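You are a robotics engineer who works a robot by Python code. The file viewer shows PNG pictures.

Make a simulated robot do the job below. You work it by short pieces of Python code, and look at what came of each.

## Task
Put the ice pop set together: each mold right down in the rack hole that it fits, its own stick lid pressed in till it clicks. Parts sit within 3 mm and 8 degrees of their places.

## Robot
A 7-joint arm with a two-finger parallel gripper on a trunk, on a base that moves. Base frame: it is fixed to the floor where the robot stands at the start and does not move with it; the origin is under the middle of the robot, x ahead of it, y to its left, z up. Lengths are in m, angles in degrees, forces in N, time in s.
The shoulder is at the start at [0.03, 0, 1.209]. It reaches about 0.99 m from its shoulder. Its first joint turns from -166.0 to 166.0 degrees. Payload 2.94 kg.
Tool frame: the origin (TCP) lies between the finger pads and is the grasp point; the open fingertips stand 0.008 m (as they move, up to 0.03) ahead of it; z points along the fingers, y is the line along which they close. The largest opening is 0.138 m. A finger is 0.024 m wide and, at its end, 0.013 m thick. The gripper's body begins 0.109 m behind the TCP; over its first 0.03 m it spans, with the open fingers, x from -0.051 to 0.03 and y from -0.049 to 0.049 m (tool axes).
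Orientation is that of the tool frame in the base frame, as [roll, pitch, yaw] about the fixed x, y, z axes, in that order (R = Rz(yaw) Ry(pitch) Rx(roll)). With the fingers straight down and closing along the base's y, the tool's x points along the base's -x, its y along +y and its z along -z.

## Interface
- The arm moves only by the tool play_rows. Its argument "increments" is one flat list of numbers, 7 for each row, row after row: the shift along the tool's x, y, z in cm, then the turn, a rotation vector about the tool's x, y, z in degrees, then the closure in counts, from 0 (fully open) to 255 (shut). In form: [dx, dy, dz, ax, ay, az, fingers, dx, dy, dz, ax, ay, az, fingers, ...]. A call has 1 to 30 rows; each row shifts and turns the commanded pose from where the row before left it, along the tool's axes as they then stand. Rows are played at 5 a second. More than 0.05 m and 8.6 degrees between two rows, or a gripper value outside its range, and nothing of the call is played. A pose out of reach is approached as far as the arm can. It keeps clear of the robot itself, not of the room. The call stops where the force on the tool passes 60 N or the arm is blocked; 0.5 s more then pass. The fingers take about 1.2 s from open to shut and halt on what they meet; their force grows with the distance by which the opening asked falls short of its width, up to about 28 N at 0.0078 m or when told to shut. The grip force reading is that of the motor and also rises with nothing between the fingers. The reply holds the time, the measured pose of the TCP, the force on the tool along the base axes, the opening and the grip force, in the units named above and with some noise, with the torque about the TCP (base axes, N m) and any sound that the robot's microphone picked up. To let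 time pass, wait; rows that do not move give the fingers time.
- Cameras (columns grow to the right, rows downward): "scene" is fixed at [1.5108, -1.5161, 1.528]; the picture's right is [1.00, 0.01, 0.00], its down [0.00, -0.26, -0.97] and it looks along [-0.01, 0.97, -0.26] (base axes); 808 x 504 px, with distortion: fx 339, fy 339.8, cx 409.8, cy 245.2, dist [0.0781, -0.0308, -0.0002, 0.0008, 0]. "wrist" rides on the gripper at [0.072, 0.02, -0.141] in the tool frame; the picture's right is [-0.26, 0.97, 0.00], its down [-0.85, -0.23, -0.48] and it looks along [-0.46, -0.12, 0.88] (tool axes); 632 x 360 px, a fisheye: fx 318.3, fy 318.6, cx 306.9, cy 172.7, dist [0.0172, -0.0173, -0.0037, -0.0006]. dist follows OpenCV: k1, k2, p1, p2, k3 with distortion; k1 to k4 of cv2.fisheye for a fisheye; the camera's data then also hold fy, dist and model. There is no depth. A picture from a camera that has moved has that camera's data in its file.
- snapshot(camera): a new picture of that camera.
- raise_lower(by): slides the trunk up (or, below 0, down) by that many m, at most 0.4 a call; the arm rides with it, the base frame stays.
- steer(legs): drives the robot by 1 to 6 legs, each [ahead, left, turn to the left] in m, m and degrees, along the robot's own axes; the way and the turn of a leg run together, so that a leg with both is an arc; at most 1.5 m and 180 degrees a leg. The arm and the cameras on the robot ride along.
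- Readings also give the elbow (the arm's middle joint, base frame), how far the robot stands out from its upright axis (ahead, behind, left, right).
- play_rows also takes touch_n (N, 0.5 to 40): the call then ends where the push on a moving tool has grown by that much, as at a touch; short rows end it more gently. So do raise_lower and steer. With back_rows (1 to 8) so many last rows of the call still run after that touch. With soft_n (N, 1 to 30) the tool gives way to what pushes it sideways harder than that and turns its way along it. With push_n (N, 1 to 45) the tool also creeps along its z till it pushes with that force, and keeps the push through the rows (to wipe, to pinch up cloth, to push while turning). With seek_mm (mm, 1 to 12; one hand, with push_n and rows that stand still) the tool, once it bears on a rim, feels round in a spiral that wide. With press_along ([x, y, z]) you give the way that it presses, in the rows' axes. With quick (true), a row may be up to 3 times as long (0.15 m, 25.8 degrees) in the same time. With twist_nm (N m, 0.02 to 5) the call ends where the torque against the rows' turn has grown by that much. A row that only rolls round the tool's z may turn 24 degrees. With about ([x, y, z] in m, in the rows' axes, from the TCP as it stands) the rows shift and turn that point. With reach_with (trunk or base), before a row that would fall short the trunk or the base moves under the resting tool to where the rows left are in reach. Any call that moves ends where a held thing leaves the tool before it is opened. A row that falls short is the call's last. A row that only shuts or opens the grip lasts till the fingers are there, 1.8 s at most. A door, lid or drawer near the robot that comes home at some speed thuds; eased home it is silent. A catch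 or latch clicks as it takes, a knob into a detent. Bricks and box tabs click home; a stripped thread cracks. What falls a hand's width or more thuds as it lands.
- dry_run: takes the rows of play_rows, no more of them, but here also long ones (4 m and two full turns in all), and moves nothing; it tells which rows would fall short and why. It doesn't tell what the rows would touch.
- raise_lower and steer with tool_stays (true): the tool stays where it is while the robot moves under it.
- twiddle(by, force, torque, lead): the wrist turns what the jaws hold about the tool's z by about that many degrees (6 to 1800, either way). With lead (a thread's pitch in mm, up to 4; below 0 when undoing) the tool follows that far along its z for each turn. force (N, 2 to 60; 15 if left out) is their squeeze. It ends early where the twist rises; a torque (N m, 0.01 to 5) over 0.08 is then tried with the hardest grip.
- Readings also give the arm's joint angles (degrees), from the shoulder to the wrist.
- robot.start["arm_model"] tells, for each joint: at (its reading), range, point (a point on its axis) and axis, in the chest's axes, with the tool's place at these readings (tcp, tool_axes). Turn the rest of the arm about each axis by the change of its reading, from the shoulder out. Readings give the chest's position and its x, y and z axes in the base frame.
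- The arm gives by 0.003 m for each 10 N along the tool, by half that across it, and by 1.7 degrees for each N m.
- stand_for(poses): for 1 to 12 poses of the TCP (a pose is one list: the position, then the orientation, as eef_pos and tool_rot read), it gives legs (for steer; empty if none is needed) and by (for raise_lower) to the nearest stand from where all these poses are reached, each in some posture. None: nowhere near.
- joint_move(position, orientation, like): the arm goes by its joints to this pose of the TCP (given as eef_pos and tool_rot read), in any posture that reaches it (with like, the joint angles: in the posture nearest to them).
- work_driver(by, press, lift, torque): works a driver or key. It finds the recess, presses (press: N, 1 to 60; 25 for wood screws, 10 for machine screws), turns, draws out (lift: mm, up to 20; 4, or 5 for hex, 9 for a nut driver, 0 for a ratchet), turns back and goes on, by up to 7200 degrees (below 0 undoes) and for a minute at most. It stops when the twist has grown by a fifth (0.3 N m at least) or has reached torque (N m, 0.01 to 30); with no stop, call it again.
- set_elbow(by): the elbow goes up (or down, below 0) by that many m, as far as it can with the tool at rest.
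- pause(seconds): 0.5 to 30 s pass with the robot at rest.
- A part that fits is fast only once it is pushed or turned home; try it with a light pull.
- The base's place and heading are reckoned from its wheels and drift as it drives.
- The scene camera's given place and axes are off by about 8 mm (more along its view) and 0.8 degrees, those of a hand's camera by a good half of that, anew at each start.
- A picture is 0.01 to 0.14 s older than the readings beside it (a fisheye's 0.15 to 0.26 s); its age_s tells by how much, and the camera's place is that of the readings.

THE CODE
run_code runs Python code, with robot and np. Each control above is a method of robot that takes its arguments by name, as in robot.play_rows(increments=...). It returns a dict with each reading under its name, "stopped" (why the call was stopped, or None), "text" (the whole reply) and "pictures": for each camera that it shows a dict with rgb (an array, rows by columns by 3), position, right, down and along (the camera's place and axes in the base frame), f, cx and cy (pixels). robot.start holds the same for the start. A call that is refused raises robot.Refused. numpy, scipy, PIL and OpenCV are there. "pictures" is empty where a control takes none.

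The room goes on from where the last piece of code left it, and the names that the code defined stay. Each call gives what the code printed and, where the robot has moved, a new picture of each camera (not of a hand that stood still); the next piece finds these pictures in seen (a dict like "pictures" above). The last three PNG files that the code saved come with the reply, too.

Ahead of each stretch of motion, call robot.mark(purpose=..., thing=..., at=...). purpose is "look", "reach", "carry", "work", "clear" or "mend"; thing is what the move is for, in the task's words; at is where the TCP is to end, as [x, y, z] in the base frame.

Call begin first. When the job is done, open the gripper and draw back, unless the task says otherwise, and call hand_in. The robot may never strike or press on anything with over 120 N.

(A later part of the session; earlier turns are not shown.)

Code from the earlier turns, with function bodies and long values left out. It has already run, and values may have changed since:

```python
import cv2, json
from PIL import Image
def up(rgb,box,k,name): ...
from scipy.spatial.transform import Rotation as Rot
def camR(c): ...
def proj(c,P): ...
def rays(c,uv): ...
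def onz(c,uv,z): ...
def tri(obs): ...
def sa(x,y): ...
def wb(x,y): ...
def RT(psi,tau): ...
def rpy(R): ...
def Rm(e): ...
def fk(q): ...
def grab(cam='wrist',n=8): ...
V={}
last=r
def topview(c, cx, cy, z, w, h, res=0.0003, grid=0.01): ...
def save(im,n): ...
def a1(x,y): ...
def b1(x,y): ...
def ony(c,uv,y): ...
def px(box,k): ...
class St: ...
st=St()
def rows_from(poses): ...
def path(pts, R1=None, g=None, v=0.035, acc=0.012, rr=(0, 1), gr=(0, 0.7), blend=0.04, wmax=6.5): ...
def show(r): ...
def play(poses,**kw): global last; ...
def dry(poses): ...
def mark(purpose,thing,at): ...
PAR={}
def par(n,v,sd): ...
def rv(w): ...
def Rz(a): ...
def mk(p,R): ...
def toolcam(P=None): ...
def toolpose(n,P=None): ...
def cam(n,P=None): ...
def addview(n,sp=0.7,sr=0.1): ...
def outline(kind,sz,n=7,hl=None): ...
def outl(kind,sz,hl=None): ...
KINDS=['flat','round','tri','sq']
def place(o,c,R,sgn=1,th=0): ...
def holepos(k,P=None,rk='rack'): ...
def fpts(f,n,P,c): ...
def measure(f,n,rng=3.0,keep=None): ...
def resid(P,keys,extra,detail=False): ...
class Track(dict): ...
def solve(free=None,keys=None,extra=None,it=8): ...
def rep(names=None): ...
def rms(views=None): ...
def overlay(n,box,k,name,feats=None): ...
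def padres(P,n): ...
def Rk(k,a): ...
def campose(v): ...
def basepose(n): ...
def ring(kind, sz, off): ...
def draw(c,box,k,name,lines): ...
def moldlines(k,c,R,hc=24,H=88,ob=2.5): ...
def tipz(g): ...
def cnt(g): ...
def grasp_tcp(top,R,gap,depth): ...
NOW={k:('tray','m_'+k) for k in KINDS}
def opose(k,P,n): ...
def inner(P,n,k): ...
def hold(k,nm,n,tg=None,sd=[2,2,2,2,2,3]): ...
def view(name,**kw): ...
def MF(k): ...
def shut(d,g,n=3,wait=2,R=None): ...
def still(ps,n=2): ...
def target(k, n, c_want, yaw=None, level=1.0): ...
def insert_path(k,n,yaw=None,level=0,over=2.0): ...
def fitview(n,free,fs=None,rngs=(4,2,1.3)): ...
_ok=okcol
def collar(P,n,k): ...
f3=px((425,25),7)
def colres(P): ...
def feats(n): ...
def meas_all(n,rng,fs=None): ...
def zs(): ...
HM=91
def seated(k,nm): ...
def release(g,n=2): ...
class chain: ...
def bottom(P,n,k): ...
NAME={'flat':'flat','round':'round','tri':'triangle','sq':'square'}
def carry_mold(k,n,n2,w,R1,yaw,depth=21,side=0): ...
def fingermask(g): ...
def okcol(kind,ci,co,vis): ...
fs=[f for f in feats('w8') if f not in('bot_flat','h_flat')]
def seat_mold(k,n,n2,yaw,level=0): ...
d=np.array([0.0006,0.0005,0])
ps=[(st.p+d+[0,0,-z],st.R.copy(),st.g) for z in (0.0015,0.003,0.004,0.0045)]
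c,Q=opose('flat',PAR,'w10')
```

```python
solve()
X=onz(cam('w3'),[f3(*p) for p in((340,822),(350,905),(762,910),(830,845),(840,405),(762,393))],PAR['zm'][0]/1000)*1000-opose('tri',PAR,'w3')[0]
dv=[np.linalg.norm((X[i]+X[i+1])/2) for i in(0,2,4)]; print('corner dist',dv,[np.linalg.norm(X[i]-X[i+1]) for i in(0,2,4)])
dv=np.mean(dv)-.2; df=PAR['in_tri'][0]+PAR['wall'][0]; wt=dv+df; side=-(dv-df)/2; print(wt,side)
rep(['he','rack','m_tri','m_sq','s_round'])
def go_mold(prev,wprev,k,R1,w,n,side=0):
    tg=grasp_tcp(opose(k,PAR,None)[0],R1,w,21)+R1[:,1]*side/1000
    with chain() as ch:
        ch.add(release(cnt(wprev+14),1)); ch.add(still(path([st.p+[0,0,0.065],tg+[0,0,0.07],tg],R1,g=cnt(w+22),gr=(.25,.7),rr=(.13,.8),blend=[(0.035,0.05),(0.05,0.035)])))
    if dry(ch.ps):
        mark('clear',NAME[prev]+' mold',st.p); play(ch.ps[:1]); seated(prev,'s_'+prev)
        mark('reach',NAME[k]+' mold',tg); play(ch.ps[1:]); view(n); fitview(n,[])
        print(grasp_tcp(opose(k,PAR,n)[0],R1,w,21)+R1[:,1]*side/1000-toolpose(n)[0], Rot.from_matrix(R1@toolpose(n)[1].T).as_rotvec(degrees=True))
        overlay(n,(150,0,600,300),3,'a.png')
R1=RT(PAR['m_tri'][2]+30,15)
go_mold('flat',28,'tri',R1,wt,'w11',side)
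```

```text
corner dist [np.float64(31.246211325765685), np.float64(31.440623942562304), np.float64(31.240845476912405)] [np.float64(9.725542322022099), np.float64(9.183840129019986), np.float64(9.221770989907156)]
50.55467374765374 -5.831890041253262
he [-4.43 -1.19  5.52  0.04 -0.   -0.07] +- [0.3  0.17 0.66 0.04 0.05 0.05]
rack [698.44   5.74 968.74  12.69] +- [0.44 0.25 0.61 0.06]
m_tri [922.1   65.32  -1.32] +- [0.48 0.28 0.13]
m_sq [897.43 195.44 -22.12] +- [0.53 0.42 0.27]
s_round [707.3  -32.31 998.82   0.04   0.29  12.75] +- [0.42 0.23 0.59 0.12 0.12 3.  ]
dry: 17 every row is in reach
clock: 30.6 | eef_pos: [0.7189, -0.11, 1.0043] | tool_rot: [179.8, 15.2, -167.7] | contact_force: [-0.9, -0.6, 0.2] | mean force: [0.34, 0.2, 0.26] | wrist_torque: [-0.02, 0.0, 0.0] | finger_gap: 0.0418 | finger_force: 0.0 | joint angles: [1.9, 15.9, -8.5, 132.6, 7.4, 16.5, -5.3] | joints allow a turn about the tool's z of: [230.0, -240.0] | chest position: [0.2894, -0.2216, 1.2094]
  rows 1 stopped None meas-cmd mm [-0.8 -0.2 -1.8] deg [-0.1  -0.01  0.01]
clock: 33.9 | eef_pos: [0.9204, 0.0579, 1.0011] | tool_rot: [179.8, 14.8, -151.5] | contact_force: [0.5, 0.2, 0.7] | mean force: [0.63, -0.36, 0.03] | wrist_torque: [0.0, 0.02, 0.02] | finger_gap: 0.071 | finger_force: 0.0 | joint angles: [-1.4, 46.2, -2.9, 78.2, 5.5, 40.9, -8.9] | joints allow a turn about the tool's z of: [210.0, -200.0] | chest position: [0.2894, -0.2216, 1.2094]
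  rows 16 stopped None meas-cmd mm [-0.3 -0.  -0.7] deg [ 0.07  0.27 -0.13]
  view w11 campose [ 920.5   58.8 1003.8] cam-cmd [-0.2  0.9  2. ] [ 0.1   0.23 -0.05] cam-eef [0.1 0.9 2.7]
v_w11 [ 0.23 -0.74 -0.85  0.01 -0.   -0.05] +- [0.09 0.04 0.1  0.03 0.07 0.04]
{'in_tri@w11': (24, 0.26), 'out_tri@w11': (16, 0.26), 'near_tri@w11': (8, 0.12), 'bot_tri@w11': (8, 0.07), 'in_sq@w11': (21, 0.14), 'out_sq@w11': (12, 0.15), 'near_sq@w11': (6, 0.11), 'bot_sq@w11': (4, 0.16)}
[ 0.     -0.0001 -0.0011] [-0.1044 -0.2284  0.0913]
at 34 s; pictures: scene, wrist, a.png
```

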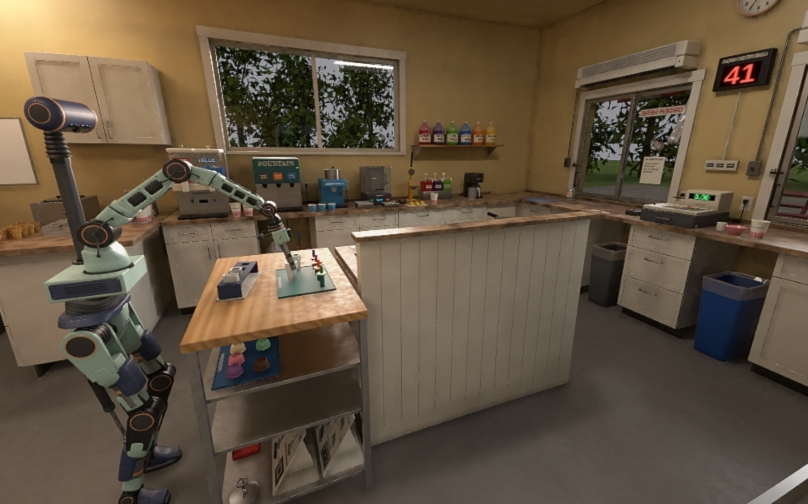

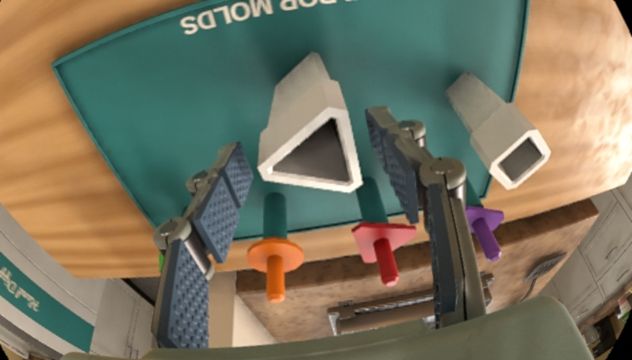

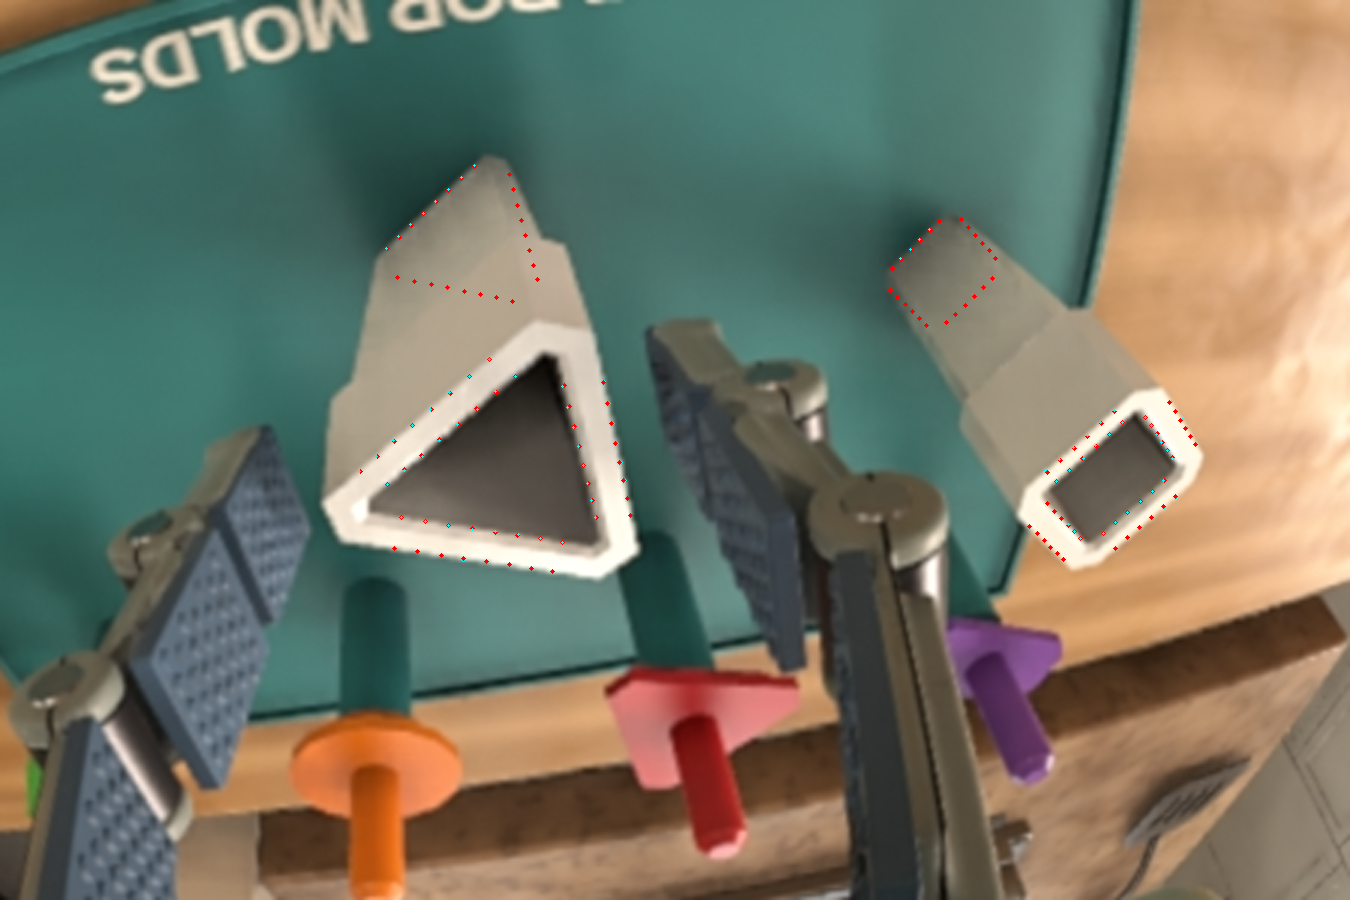

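```python
def feats(n):
    now=V[n]['now']; fs=['rack']
    for k in KINDS:
        t=now[k][0]; fs+=MF(k); low=opose(k,PAR,n)[0][2]<1030; atrack=opose(k,PAR,n)[0][0]<800
        if atrack and low: fs+=['col_'+k]
        elif not atrack: fs+=['h_'+k,'bot_'+k]
    return fs
carry_mold('tri','w11','w12',wt,R1,PAR['rack'][3],side=side)
overlay('w12',(235,25,385,205),6,'b.png',MF('tri')+['bot_tri','h_tri','col_tri'])
```

```text
clock: 35.2 | eef_pos: [0.9205, 0.0582, 1.0007] | tool_rot: [179.8, 14.8, -151.5] | contact_force: [-0.5, 0.9, 0.7] | mean force: [-0.3, 0.11, 0.05] | wrist_torque: [0.03, -0.01, 0.0] | finger_gap: 0.0505 | finger_force: 24.3 | joint angles: [-1.4, 46.3, -2.9, 78.3, 5.5, 40.8, -8.9] | joints allow a turn about the tool's z of: [210.0, -200.0] | chest position: [0.2894, -0.2216, 1.2094]
  rows 4 stopped None meas-cmd mm [-0.1 -0.  -1. ] deg [ 0.03  0.15 -0.11]
dry: 15 every row is in reach
clock: 38.3 | eef_pos: [0.6896, 0.0363, 1.0778] | tool_rot: [180.0, 14.8, -137.2] | contact_force: [0.3, 0.0, -0.9] | mean force: [0.0, 0.33, -0.87] | wrist_torque: [-0.01, -0.01, -0.02] | finger_gap: 0.0505 | finger_force: 24.4 | joint angles: [-5.1, 10.8, 3.0, 122.9, 4.3, 31.8, -14.5] | joints allow a turn about the tool's z of: [240.0, -220.0] | chest position: [0.2894, -0.2216, 1.2094]
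  rows 15 stopped None meas-cmd mm [-0.7 -0.  -1.2] deg [-0.15  0.02  0.13]
  view w12 campose [ 689.6   35.9 1078.5] cam-cmd [-0.7 -0.4 -0.5] [-0.1   0.03  0.17] cam-eef [ 0.  -0.4  0.7]
v_w12 [ 0.24  0.16  0.12 -0.03  0.01 -0.03] +- [0.06 0.07 0.06 0.03 0.03 0.02]
g_tri [ 0.34 -0.09  0.49  0.    0.13  0.03] +- [0.38 0.21 0.55 0.44 0.58 0.26]
{'rack@w12': (52, 0.25), 'in_flat@w12': (24, 0.31), 'out_flat@w12': (12, 0.21), 'near_flat@w12': (9, 0.36), 'col_flat@w12': (12, 0.35), 'in_round@w12': (28, 0.26), 'out_round@w12': (16, 0.26), 'near_round@w12': (9, 0.24), 'col_round@w12': (12, 0.24), 'in_tri@w12': (24, 0.2), 'out_tri@w12': (10, 0.22), 'near_tri@w12': (8, 0.09), 'in_sq@w12': (24, 0.36), 'out_sq@w12': (12, 0.17), 'near_sq@w12': (12, 0.22), 'h_sq@w12': (9, 0.2), 'bot_sq@w12': (7, 0.15)}
top [ 689.7503   43.5296 1071.8223] bottom [689.6759  43.237  980.8228] yaw 12.923321885829104 hole [689.8889  43.8353 968.7442]
at 38 s; pictures: scene, wrist, a.png, b.png
```

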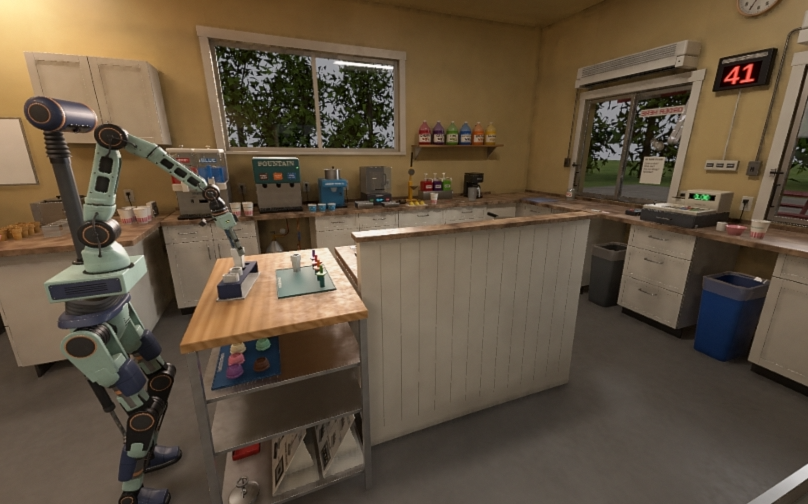

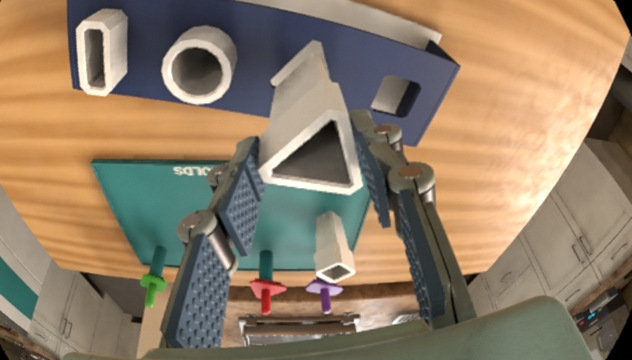

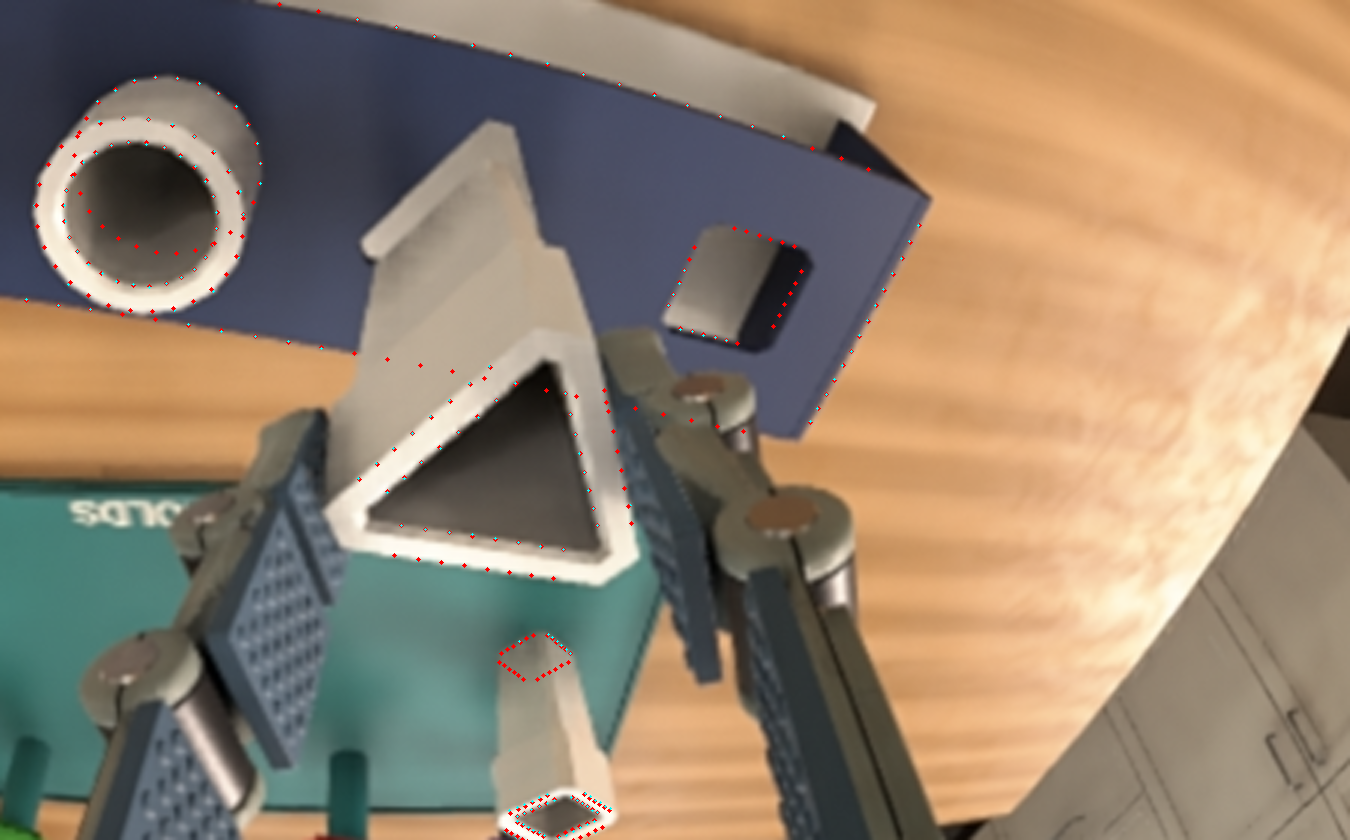

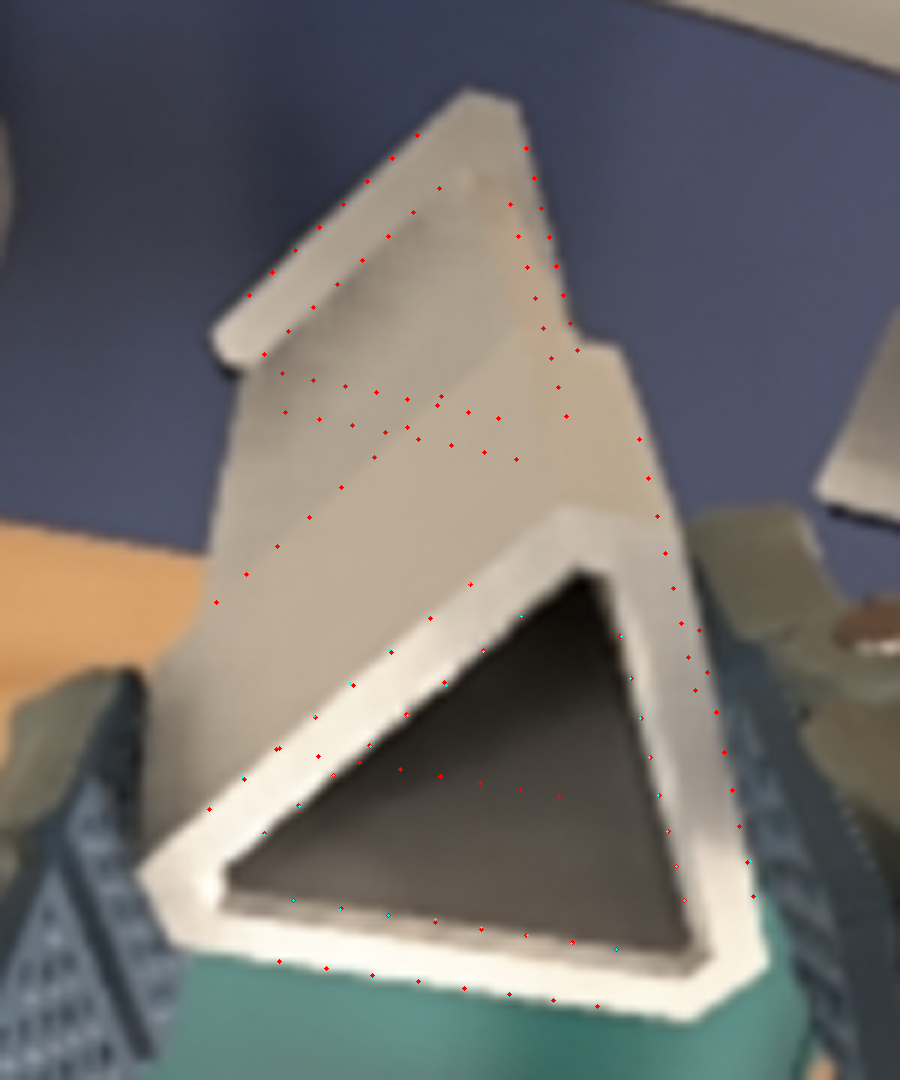

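```python
def insert_path(k,n,yaw=None,level=0,over=0.8):
    h=holepos(k,rk=NOW['rack']); tp,tR=target(k,n,np.r_[h[:2],zs()-over],yaw,level)
    p,R=toolpose(n); A=tR@R.T; goal=st.p+(tp-p); gR=A@st.R
    print('  shift mm',np.round((tp-p)*1000,1),'turn',np.round(Rot.from_matrix(A).as_rotvec(degrees=True),2))
    z0=st.p[2]; z1=goal[2]+0.006; m=int(np.ceil((z0-z1)/0.005)); zz=np.r_[np.linspace(z0,z1,m+1)[1:],goal[2]+np.array([.003,.001,0])]
    return [(np.r_[goal[:2],z],gR,st.g) for z in zz]
def seat_mold(k,n,n2,yaw,level=0):
    ps=still(insert_path(k,n,yaw,level),1)
    play(ps,touch_n=6); view(n2,sync=1 if last['stopped'] else .3)
    fitview(n2,['g_'+k]); c,Q=opose(k,PAR,n2); h=holepos(k,rk=NOW['rack'])
    print('top-hole',c-h,'axis',Q[:,2],'yaw',np.degrees(np.arctan2(Q[1,0],Q[0,0])))
    overlay(n2,(0,0,532,280),3,'a.png')
seat_mold('tri','w12','w13',PAR['rack'][3])
```

```text
shift mm [  0.1   0.3 -73.7] turn [ 0.   -0.   -0.23]
clock: 42.1 | eef_pos: [0.6909, 0.0361, 1.0033] | tool_rot: [179.8, 15.0, -137.2] | contact_force: [0.7, 0.0, 2.2] | wrist_torque: [0.03, 0.08, 0.04] | finger_gap: 0.0505 | finger_force: 24.5 | joint angles: [-4.4, 19.7, 3.8, 126.0, 5.2, 19.9, -16.0] | joints allow a turn about the tool's z of: [240.0, -220.0] | chest position: [0.2893, -0.2217, 1.2094]
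  rows 18 stopped None meas-cmd mm [ 0.8 -0.3 -1.8] deg [ 0.17 -0.01  0.33]
  view w13 campose [ 690.7   37.3 1006.1] cam-cmd [0.6 0.9 1. ] [-0.02  0.11  0.35] cam-eef [-0.2  1.2  2.8]
v_w13 [-0.33 -1.4  -0.37  0.02 -0.   -0.02] +- [0.04 0.04 0.09 0.03 0.04 0.02]
g_tri [ 0.29 -0.12  0.52 -0.04  0.24  0.02] +- [0.18 0.1  0.31 0.34 0.45 0.25]
{'rack@w13': (34, 0.25), 'in_flat@w13': (24, 0.43), 'out_flat@w13': (12, 0.37), 'near_flat@w13': (10, 0.45), 'col_flat@w13': (12, 0.38), 'in_round@w13': (28, 0.28), 'out_round@w13': (14, 0.23), 'near_round@w13': (9, 0.42), 'col_round@w13': (12, 0.33), 'in_tri@w13': (24, 0.21), 'out_tri@w13': (10, 0.24), 'near_tri@w13': (8, 0.08), 'col_tri@w13': (8, 0.1), 'in_sq@w13': (22, 0.34), 'out_sq@w13': (7, 0.32), 'near_sq@w13': (12, 0.25), 'bot_sq@w13': (6, 0.15)}
top-hole [ 0.2968 -0.4818 30.2056] axis [0.004  0.0031 1.    ] yaw 12.970527665088378
at 42 s; pictures: scene, wrist, a.png
```

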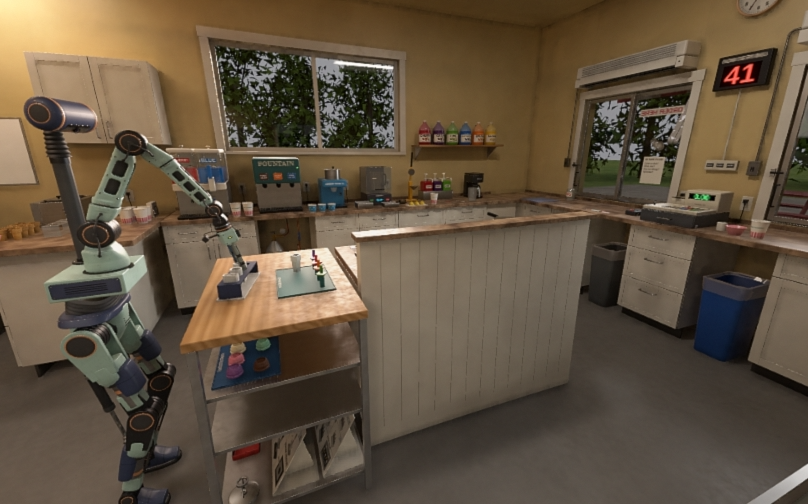

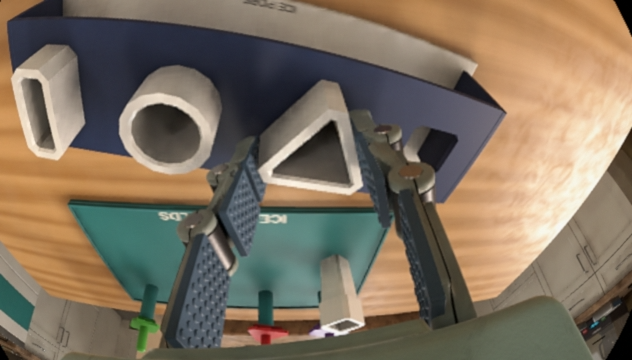

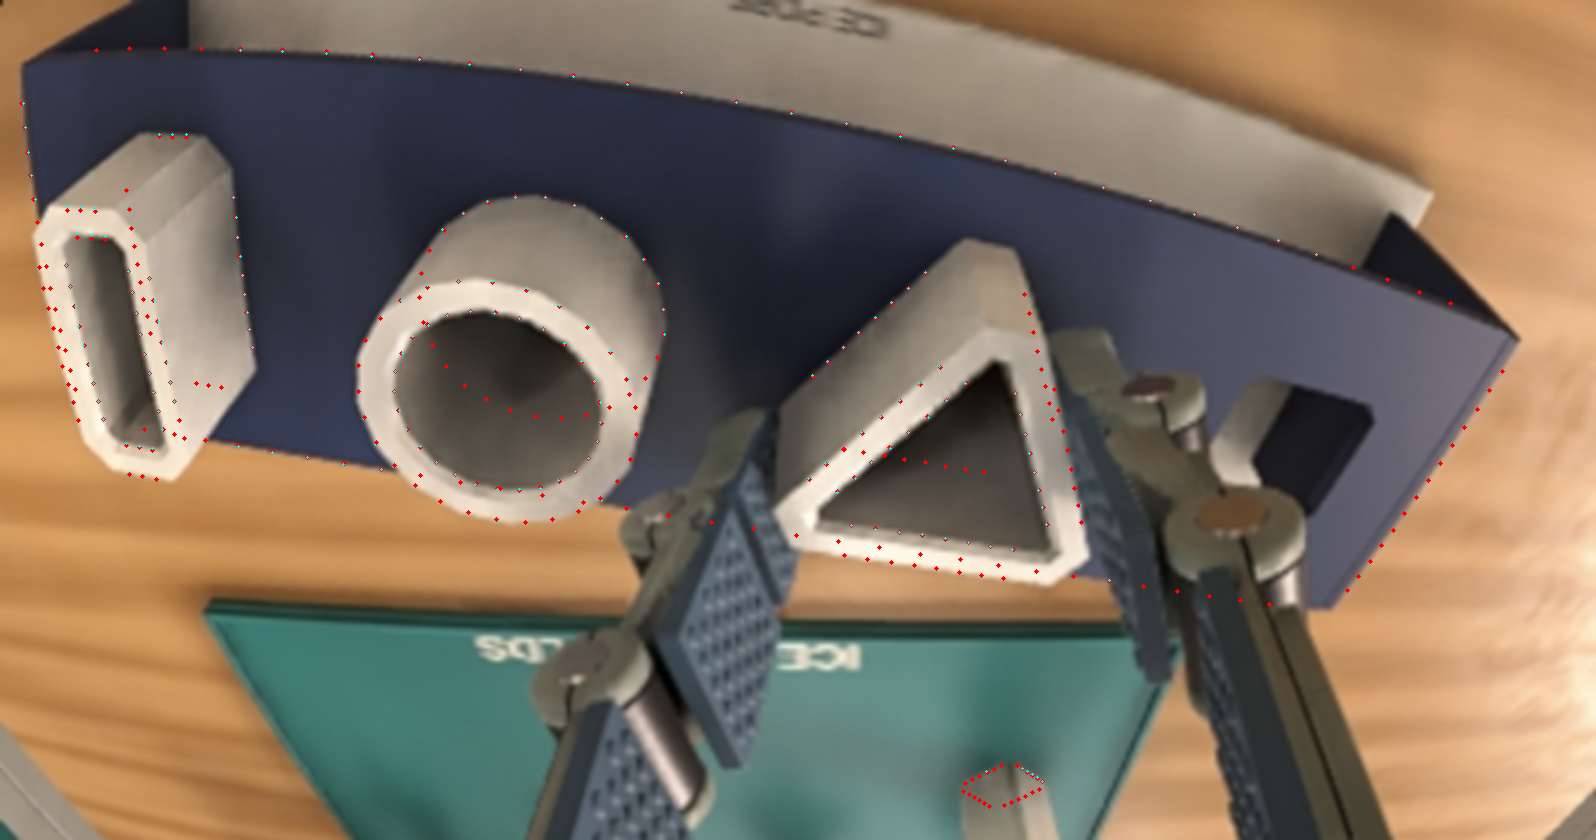

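```python
solve(); rep(['he','rack','m_sq','s_round','s_flat'])
ws=2*(PAR['in_sq'][0]+PAR['wall'][0]); print(ws)
R1=RT(PAR['m_sq'][2]+90,15)
go_mold('tri',wt-2,'sq',R1,ws,'w14')
```

```text
he [-4.24 -1.06  5.29  0.06 -0.02 -0.06] +- [0.26 0.15 0.52 0.04 0.04 0.05]
rack [698.27   5.86 968.89  12.72] +- [0.34 0.21 0.49 0.05]
m_sq [897.27 195.58 -22.24] +- [0.45 0.34 0.21]
s_round [707.12 -32.14 999.01  -0.14   0.25  12.75] +- [0.33 0.19 0.48 0.09 0.09 3.  ]
s_flat [ 723.66 -108.55  999.01    0.01    0.05   12.6 ] +- [0.35 0.23 0.49 0.15 0.17 0.19]
40.786554197271066
dry: 17 every row is in reach
clock: 42.7 | eef_pos: [0.6903, 0.0363, 1.0031] | tool_rot: [179.8, 14.8, -137.7] | contact_force: [1.0, -1.0, -0.3] | mean force: [0.12, -0.21, 1.23] | wrist_torque: [0.03, -0.03, 0.01] | finger_gap: 0.0624 | finger_force: 0.0 | joint angles: [-4.6, 19.9, 3.5, 126.1, 5.2, 19.5, -15.4] | joints allow a turn about the tool's z of: [240.0, -220.0] | chest position: [0.2893, -0.2217, 1.2094]
  rows 1 stopped None meas-cmd mm [ 0.  -0.4 -2.3] deg [ 0.04  0.1  -0.28]
clock: 46.0 | eef_pos: [0.8965, 0.1913, 1.0009] | tool_rot: [-179.8, 15.2, -112.2] | contact_force: [0.9, 0.9, 0.0] | mean force: [-0.02, 0.1, -0.12] | wrist_torque: [-0.01, 0.01, 0.02] | finger_gap: 0.0624 | finger_force: 0.0 | joint angles: [-2.6, 55.6, 9.8, 60.7, 1.1, 51.8, -37.4] | joints allow a turn about the tool's z of: [230.0, -150.0] | chest position: [0.2894, -0.2216, 1.2094]
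  rows 16 stopped None meas-cmd mm [ 1.1  0.3 -1.6] deg [ 0.11 -0.25 -0.02]
  view w14 campose [ 894.9  191.1 1003.1] cam-cmd [-0.5  0.1  0.7] [ 0.11 -0.13  0.02] cam-eef [-1.6 -0.2  2.2]
v_w14 [ 1.08 -0.97 -0.49 -0.09 -0.1   0.03] +- [0.07 0.11 0.14 0.06 0.07 0.09]
{'in_sq@w14': (24, 0.18), 'out_sq@w14': (18, 0.2), 'near_sq@w14': (6, 0.13), 'bot_sq@w14': (10, 0.42)}
[-0.0005  0.0009 -0.0002] [-0.0221  0.2326 -0.0531]
at 46 s; pictures: scene, wrist, a.png
```

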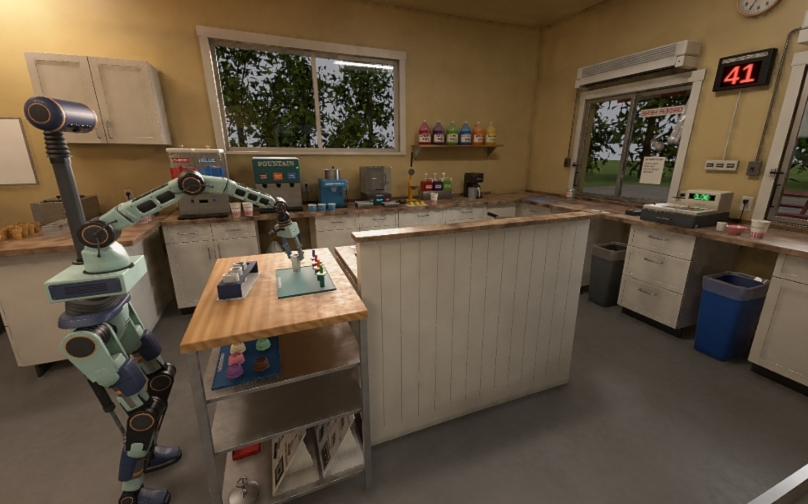

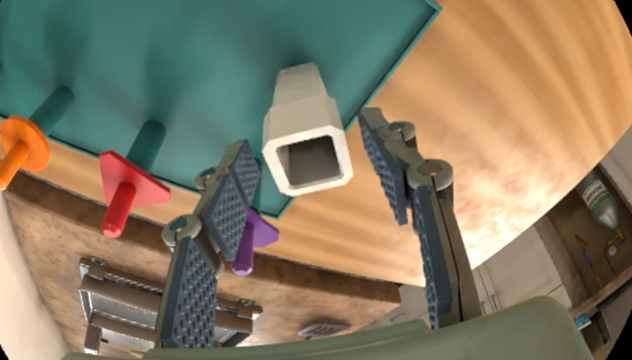

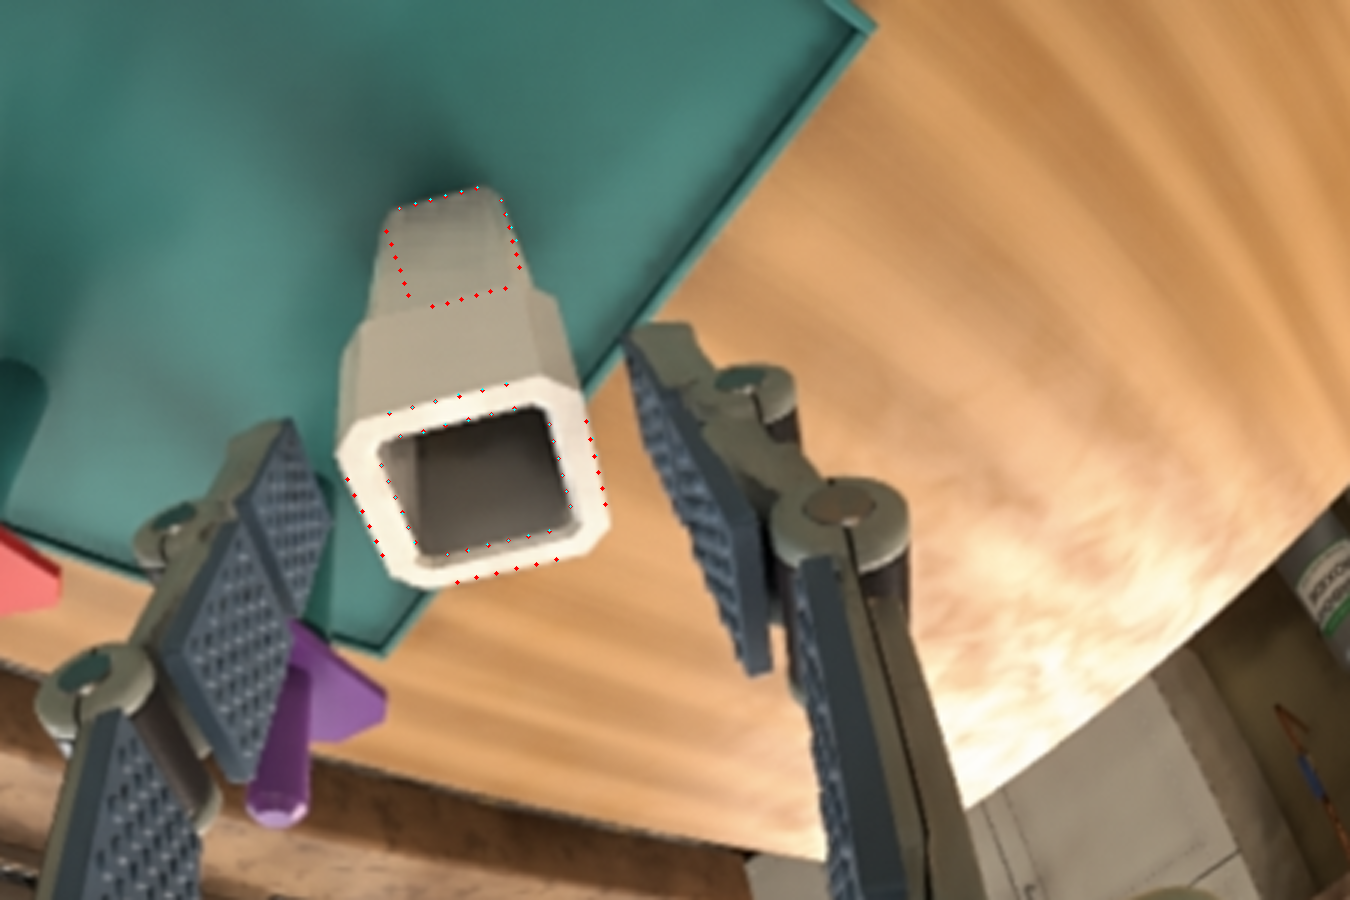

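```python
carry_mold('sq','w14','w15',ws,R1,PAR['rack'][3]-90)
overlay('w15',(235,25,385,205),6,'b.png',MF('sq')+['bot_sq','h_sq','col_sq'])
```

```text
clock: 47.3 | eef_pos: [0.8928, 0.1918, 1.0005] | tool_rot: [-179.8, 15.2, -112.2] | contact_force: [0.2, -0.7, 0.0] | mean force: [-0.15, -0.23, -0.26] | wrist_torque: [0.04, 0.0, 0.0] | finger_gap: 0.041 | finger_force: 27.1 | joint angles: [-2.8, 55.6, 9.7, 60.9, 1.1, 51.6, -37.2] | joints allow a turn about the tool's z of: [230.0, -160.0] | chest position: [0.2894, -0.2216, 1.2094]
  rows 4 stopped None meas-cmd mm [-1.8 -0.2 -2.2] deg [ 0.06 -0.19 -0.03]
dry: 21 every row is in reach
clock: 51.6 | eef_pos: [0.6701, 0.1185, 1.0781] | tool_rot: [179.8, 14.9, -167.3] | contact_force: [0.0, -0.4, 0.0] | mean force: [-0.14, -0.41, -0.01] | wrist_torque: [0.03, 0.0, 0.0] | finger_gap: 0.041 | finger_force: 27.5 | joint angles: [-31.6, 16.9, -8.8, 114.3, -9.6, 37.0, 41.5] | joints allow a turn about the tool's z of: [190.0, -260.0] | chest position: [0.2894, -0.2216, 1.2094]
  rows 21 stopped None meas-cmd mm [ 2.3 -0.5 -1.6] deg [0.19 0.22 0.02]
  view w15 campose [ 669.3  120.  1080. ] cam-cmd [1.5 1.  0.3] [ 0.08  0.28 -0.  ] cam-eef [-0.8  1.5  1.9]
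v_w15 [-0.3   0.41 -1.51 -0.22 -0.19 -0.07] +- [0.12 0.07 0.11 0.03 0.06 0.03]
g_sq [ 0.04 -0.63  1.36 -0.15  0.38  0.11] +- [0.19 0.31 0.42 0.29 0.63 0.4 ]
{'rack@w15': (60, 0.16), 'in_flat@w15': (24, 0.23), 'out_flat@w15': (12, 0.06), 'near_flat@w15': (3, 0.39), 'col_flat@w15': (12, 0.08), 'in_round@w15': (28, 0.24), 'out_round@w15': (15, 0.22), 'near_round@w15': (8, 0.16), 'col_round@w15': (13, 0.19), 'in_tri@w15': (24, 0.18), 'out_tri@w15': (16, 0.22), 'near_tri@w15': (8, 0.28), 'col_tri@w15': (8, 0.25), 'in_sq@w15': (22, 0.23), 'out_sq@w15': (6, 0.07), 'near_sq@w15': (4, 0.31)}
top [ 673.3044  121.0477 1072.0265] bottom [672.517  121.4257 981.0307] yaw -77.29235539069649 hole [672.5938 120.0654 968.8944]
at 52 s; pictures: scene, wrist, a.png, b.png
```

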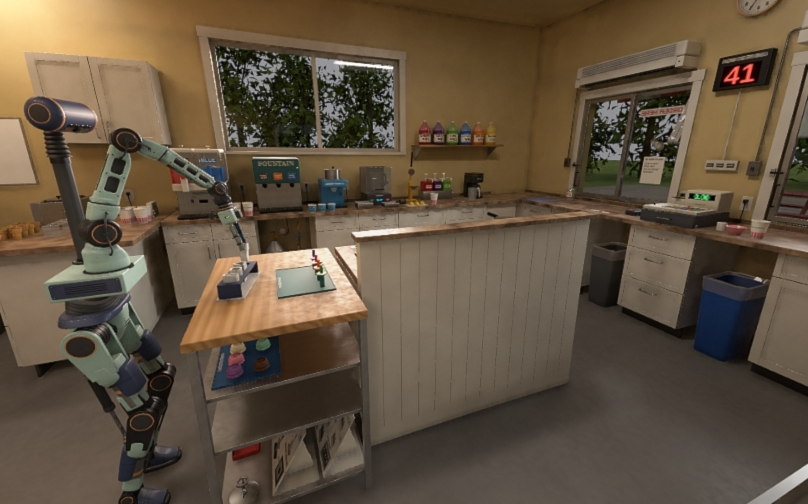

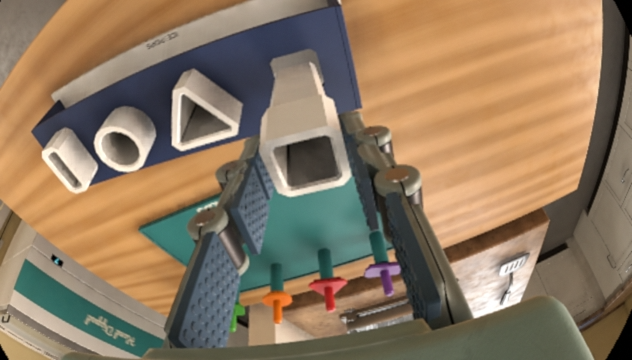

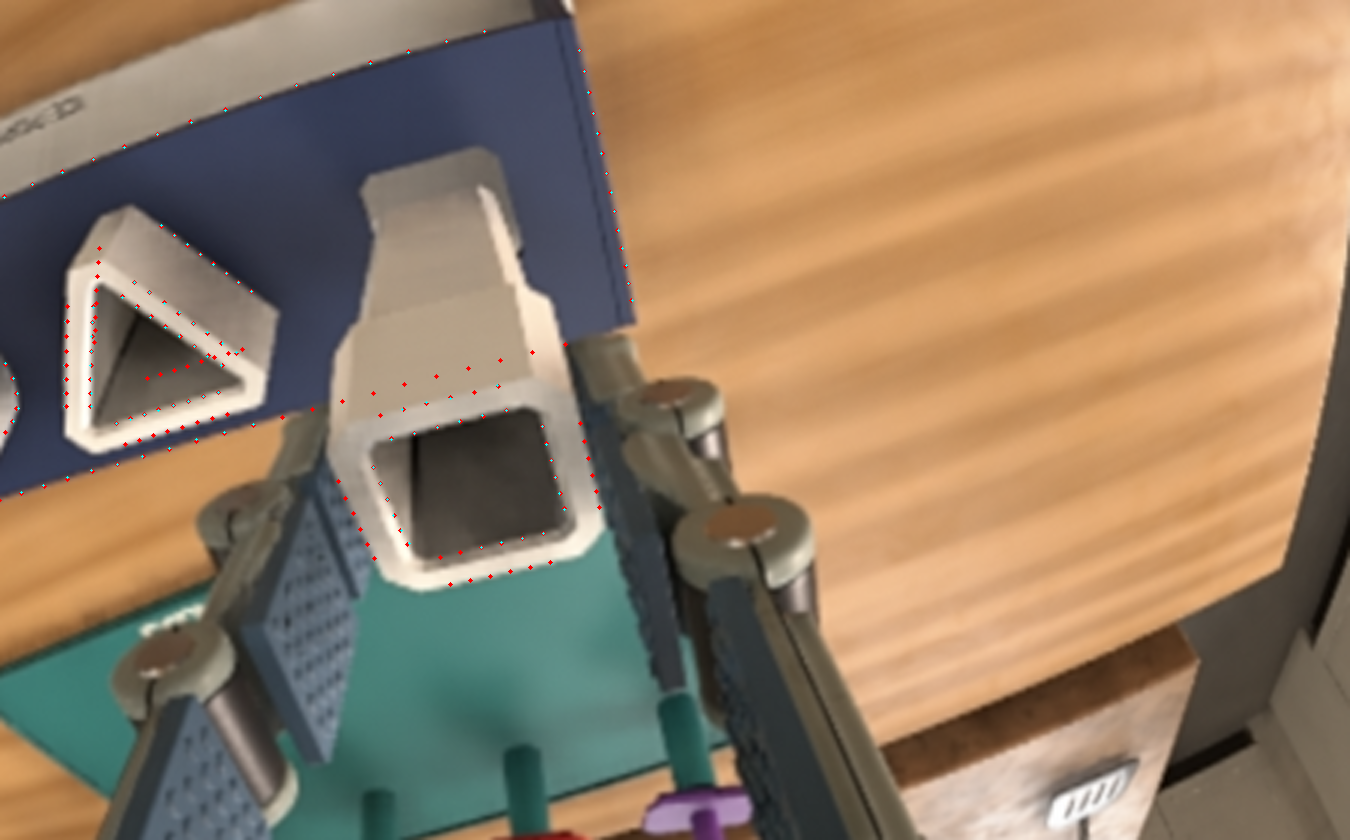

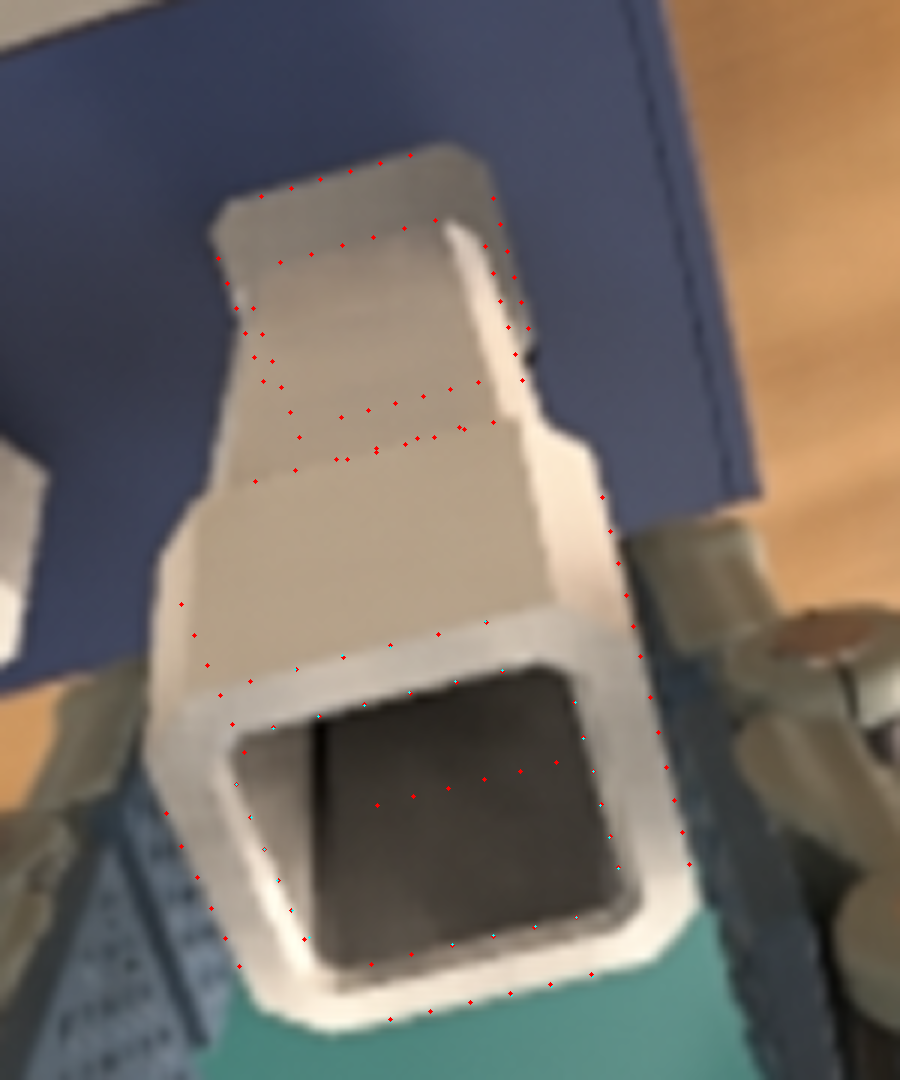

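```python
seat_mold('sq','w15','w16',PAR['rack'][3]-90)
```

```text
shift mm [ -0.7  -1.  -73.7] turn [-0.   -0.    0.02]
clock: 55.4 | eef_pos: [0.6697, 0.1172, 1.0047] | tool_rot: [179.9, 15.4, -167.3] | contact_force: [-0.8, 2.4, 2.8] | wrist_torque: [0.03, 0.05, 0.03] | finger_gap: 0.041 | finger_force: 27.7 | joint angles: [-33.8, 24.5, -11.3, 118.2, -9.3, 25.2, 42.9] | joints allow a turn about the tool's z of: [190.0, -260.0] | chest position: [0.2892, -0.2215, 1.209]
  rows 18 stopped None meas-cmd mm [ 1.8 -1.3 -1.4] deg [ 0.17 -0.43 -0.02]
  view w16 campose [ 668.2  118.6 1005.3] cam-cmd [ 0.3  0.1 -0.8] [ 0.2  -0.47  0.05] cam-eef [-1.5  1.4  0.6]
v_w16 [-0.15  0.23  0.34 -0.22  0.   -0.09] +- [0.07 0.04 0.08 0.03 0.06 0.02]
g_sq [ 0.2  -0.39  1.08  0.16  0.74  0.3 ] +- [0.1  0.14 0.2  0.19 0.28 0.35]
{'rack@w16': (38, 0.19), 'in_flat@w16': (24, 0.21), 'out_flat@w16': (12, 0.09), 'near_flat@w16': (3, 0.18), 'col_flat@w16': (8, 0.18), 'in_round@w16': (26, 0.26), 'out_round@w16': (15, 0.22), 'near_round@w16': (9, 0.3), 'col_round@w16': (11, 0.23), 'in_tri@w16': (15, 0.15), 'out_tri@w16': (8, 0.22), 'near_tri@w16': (5, 0.16), 'col_tri@w16': (5, 0.33), 'in_sq@w16': (21, 0.24), 'out_sq@w16': (6, 0.06), 'near_sq@w16': (4, 0.3), 'col_sq@w16': (8, 0.1)}
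top-hole [ 0.0519 -0.5079 30.1065] axis [ 0.0005 -0.0152  0.9999] yaw -77.04013745497522
at 55 s; pictures: scene, wrist, a.png
```

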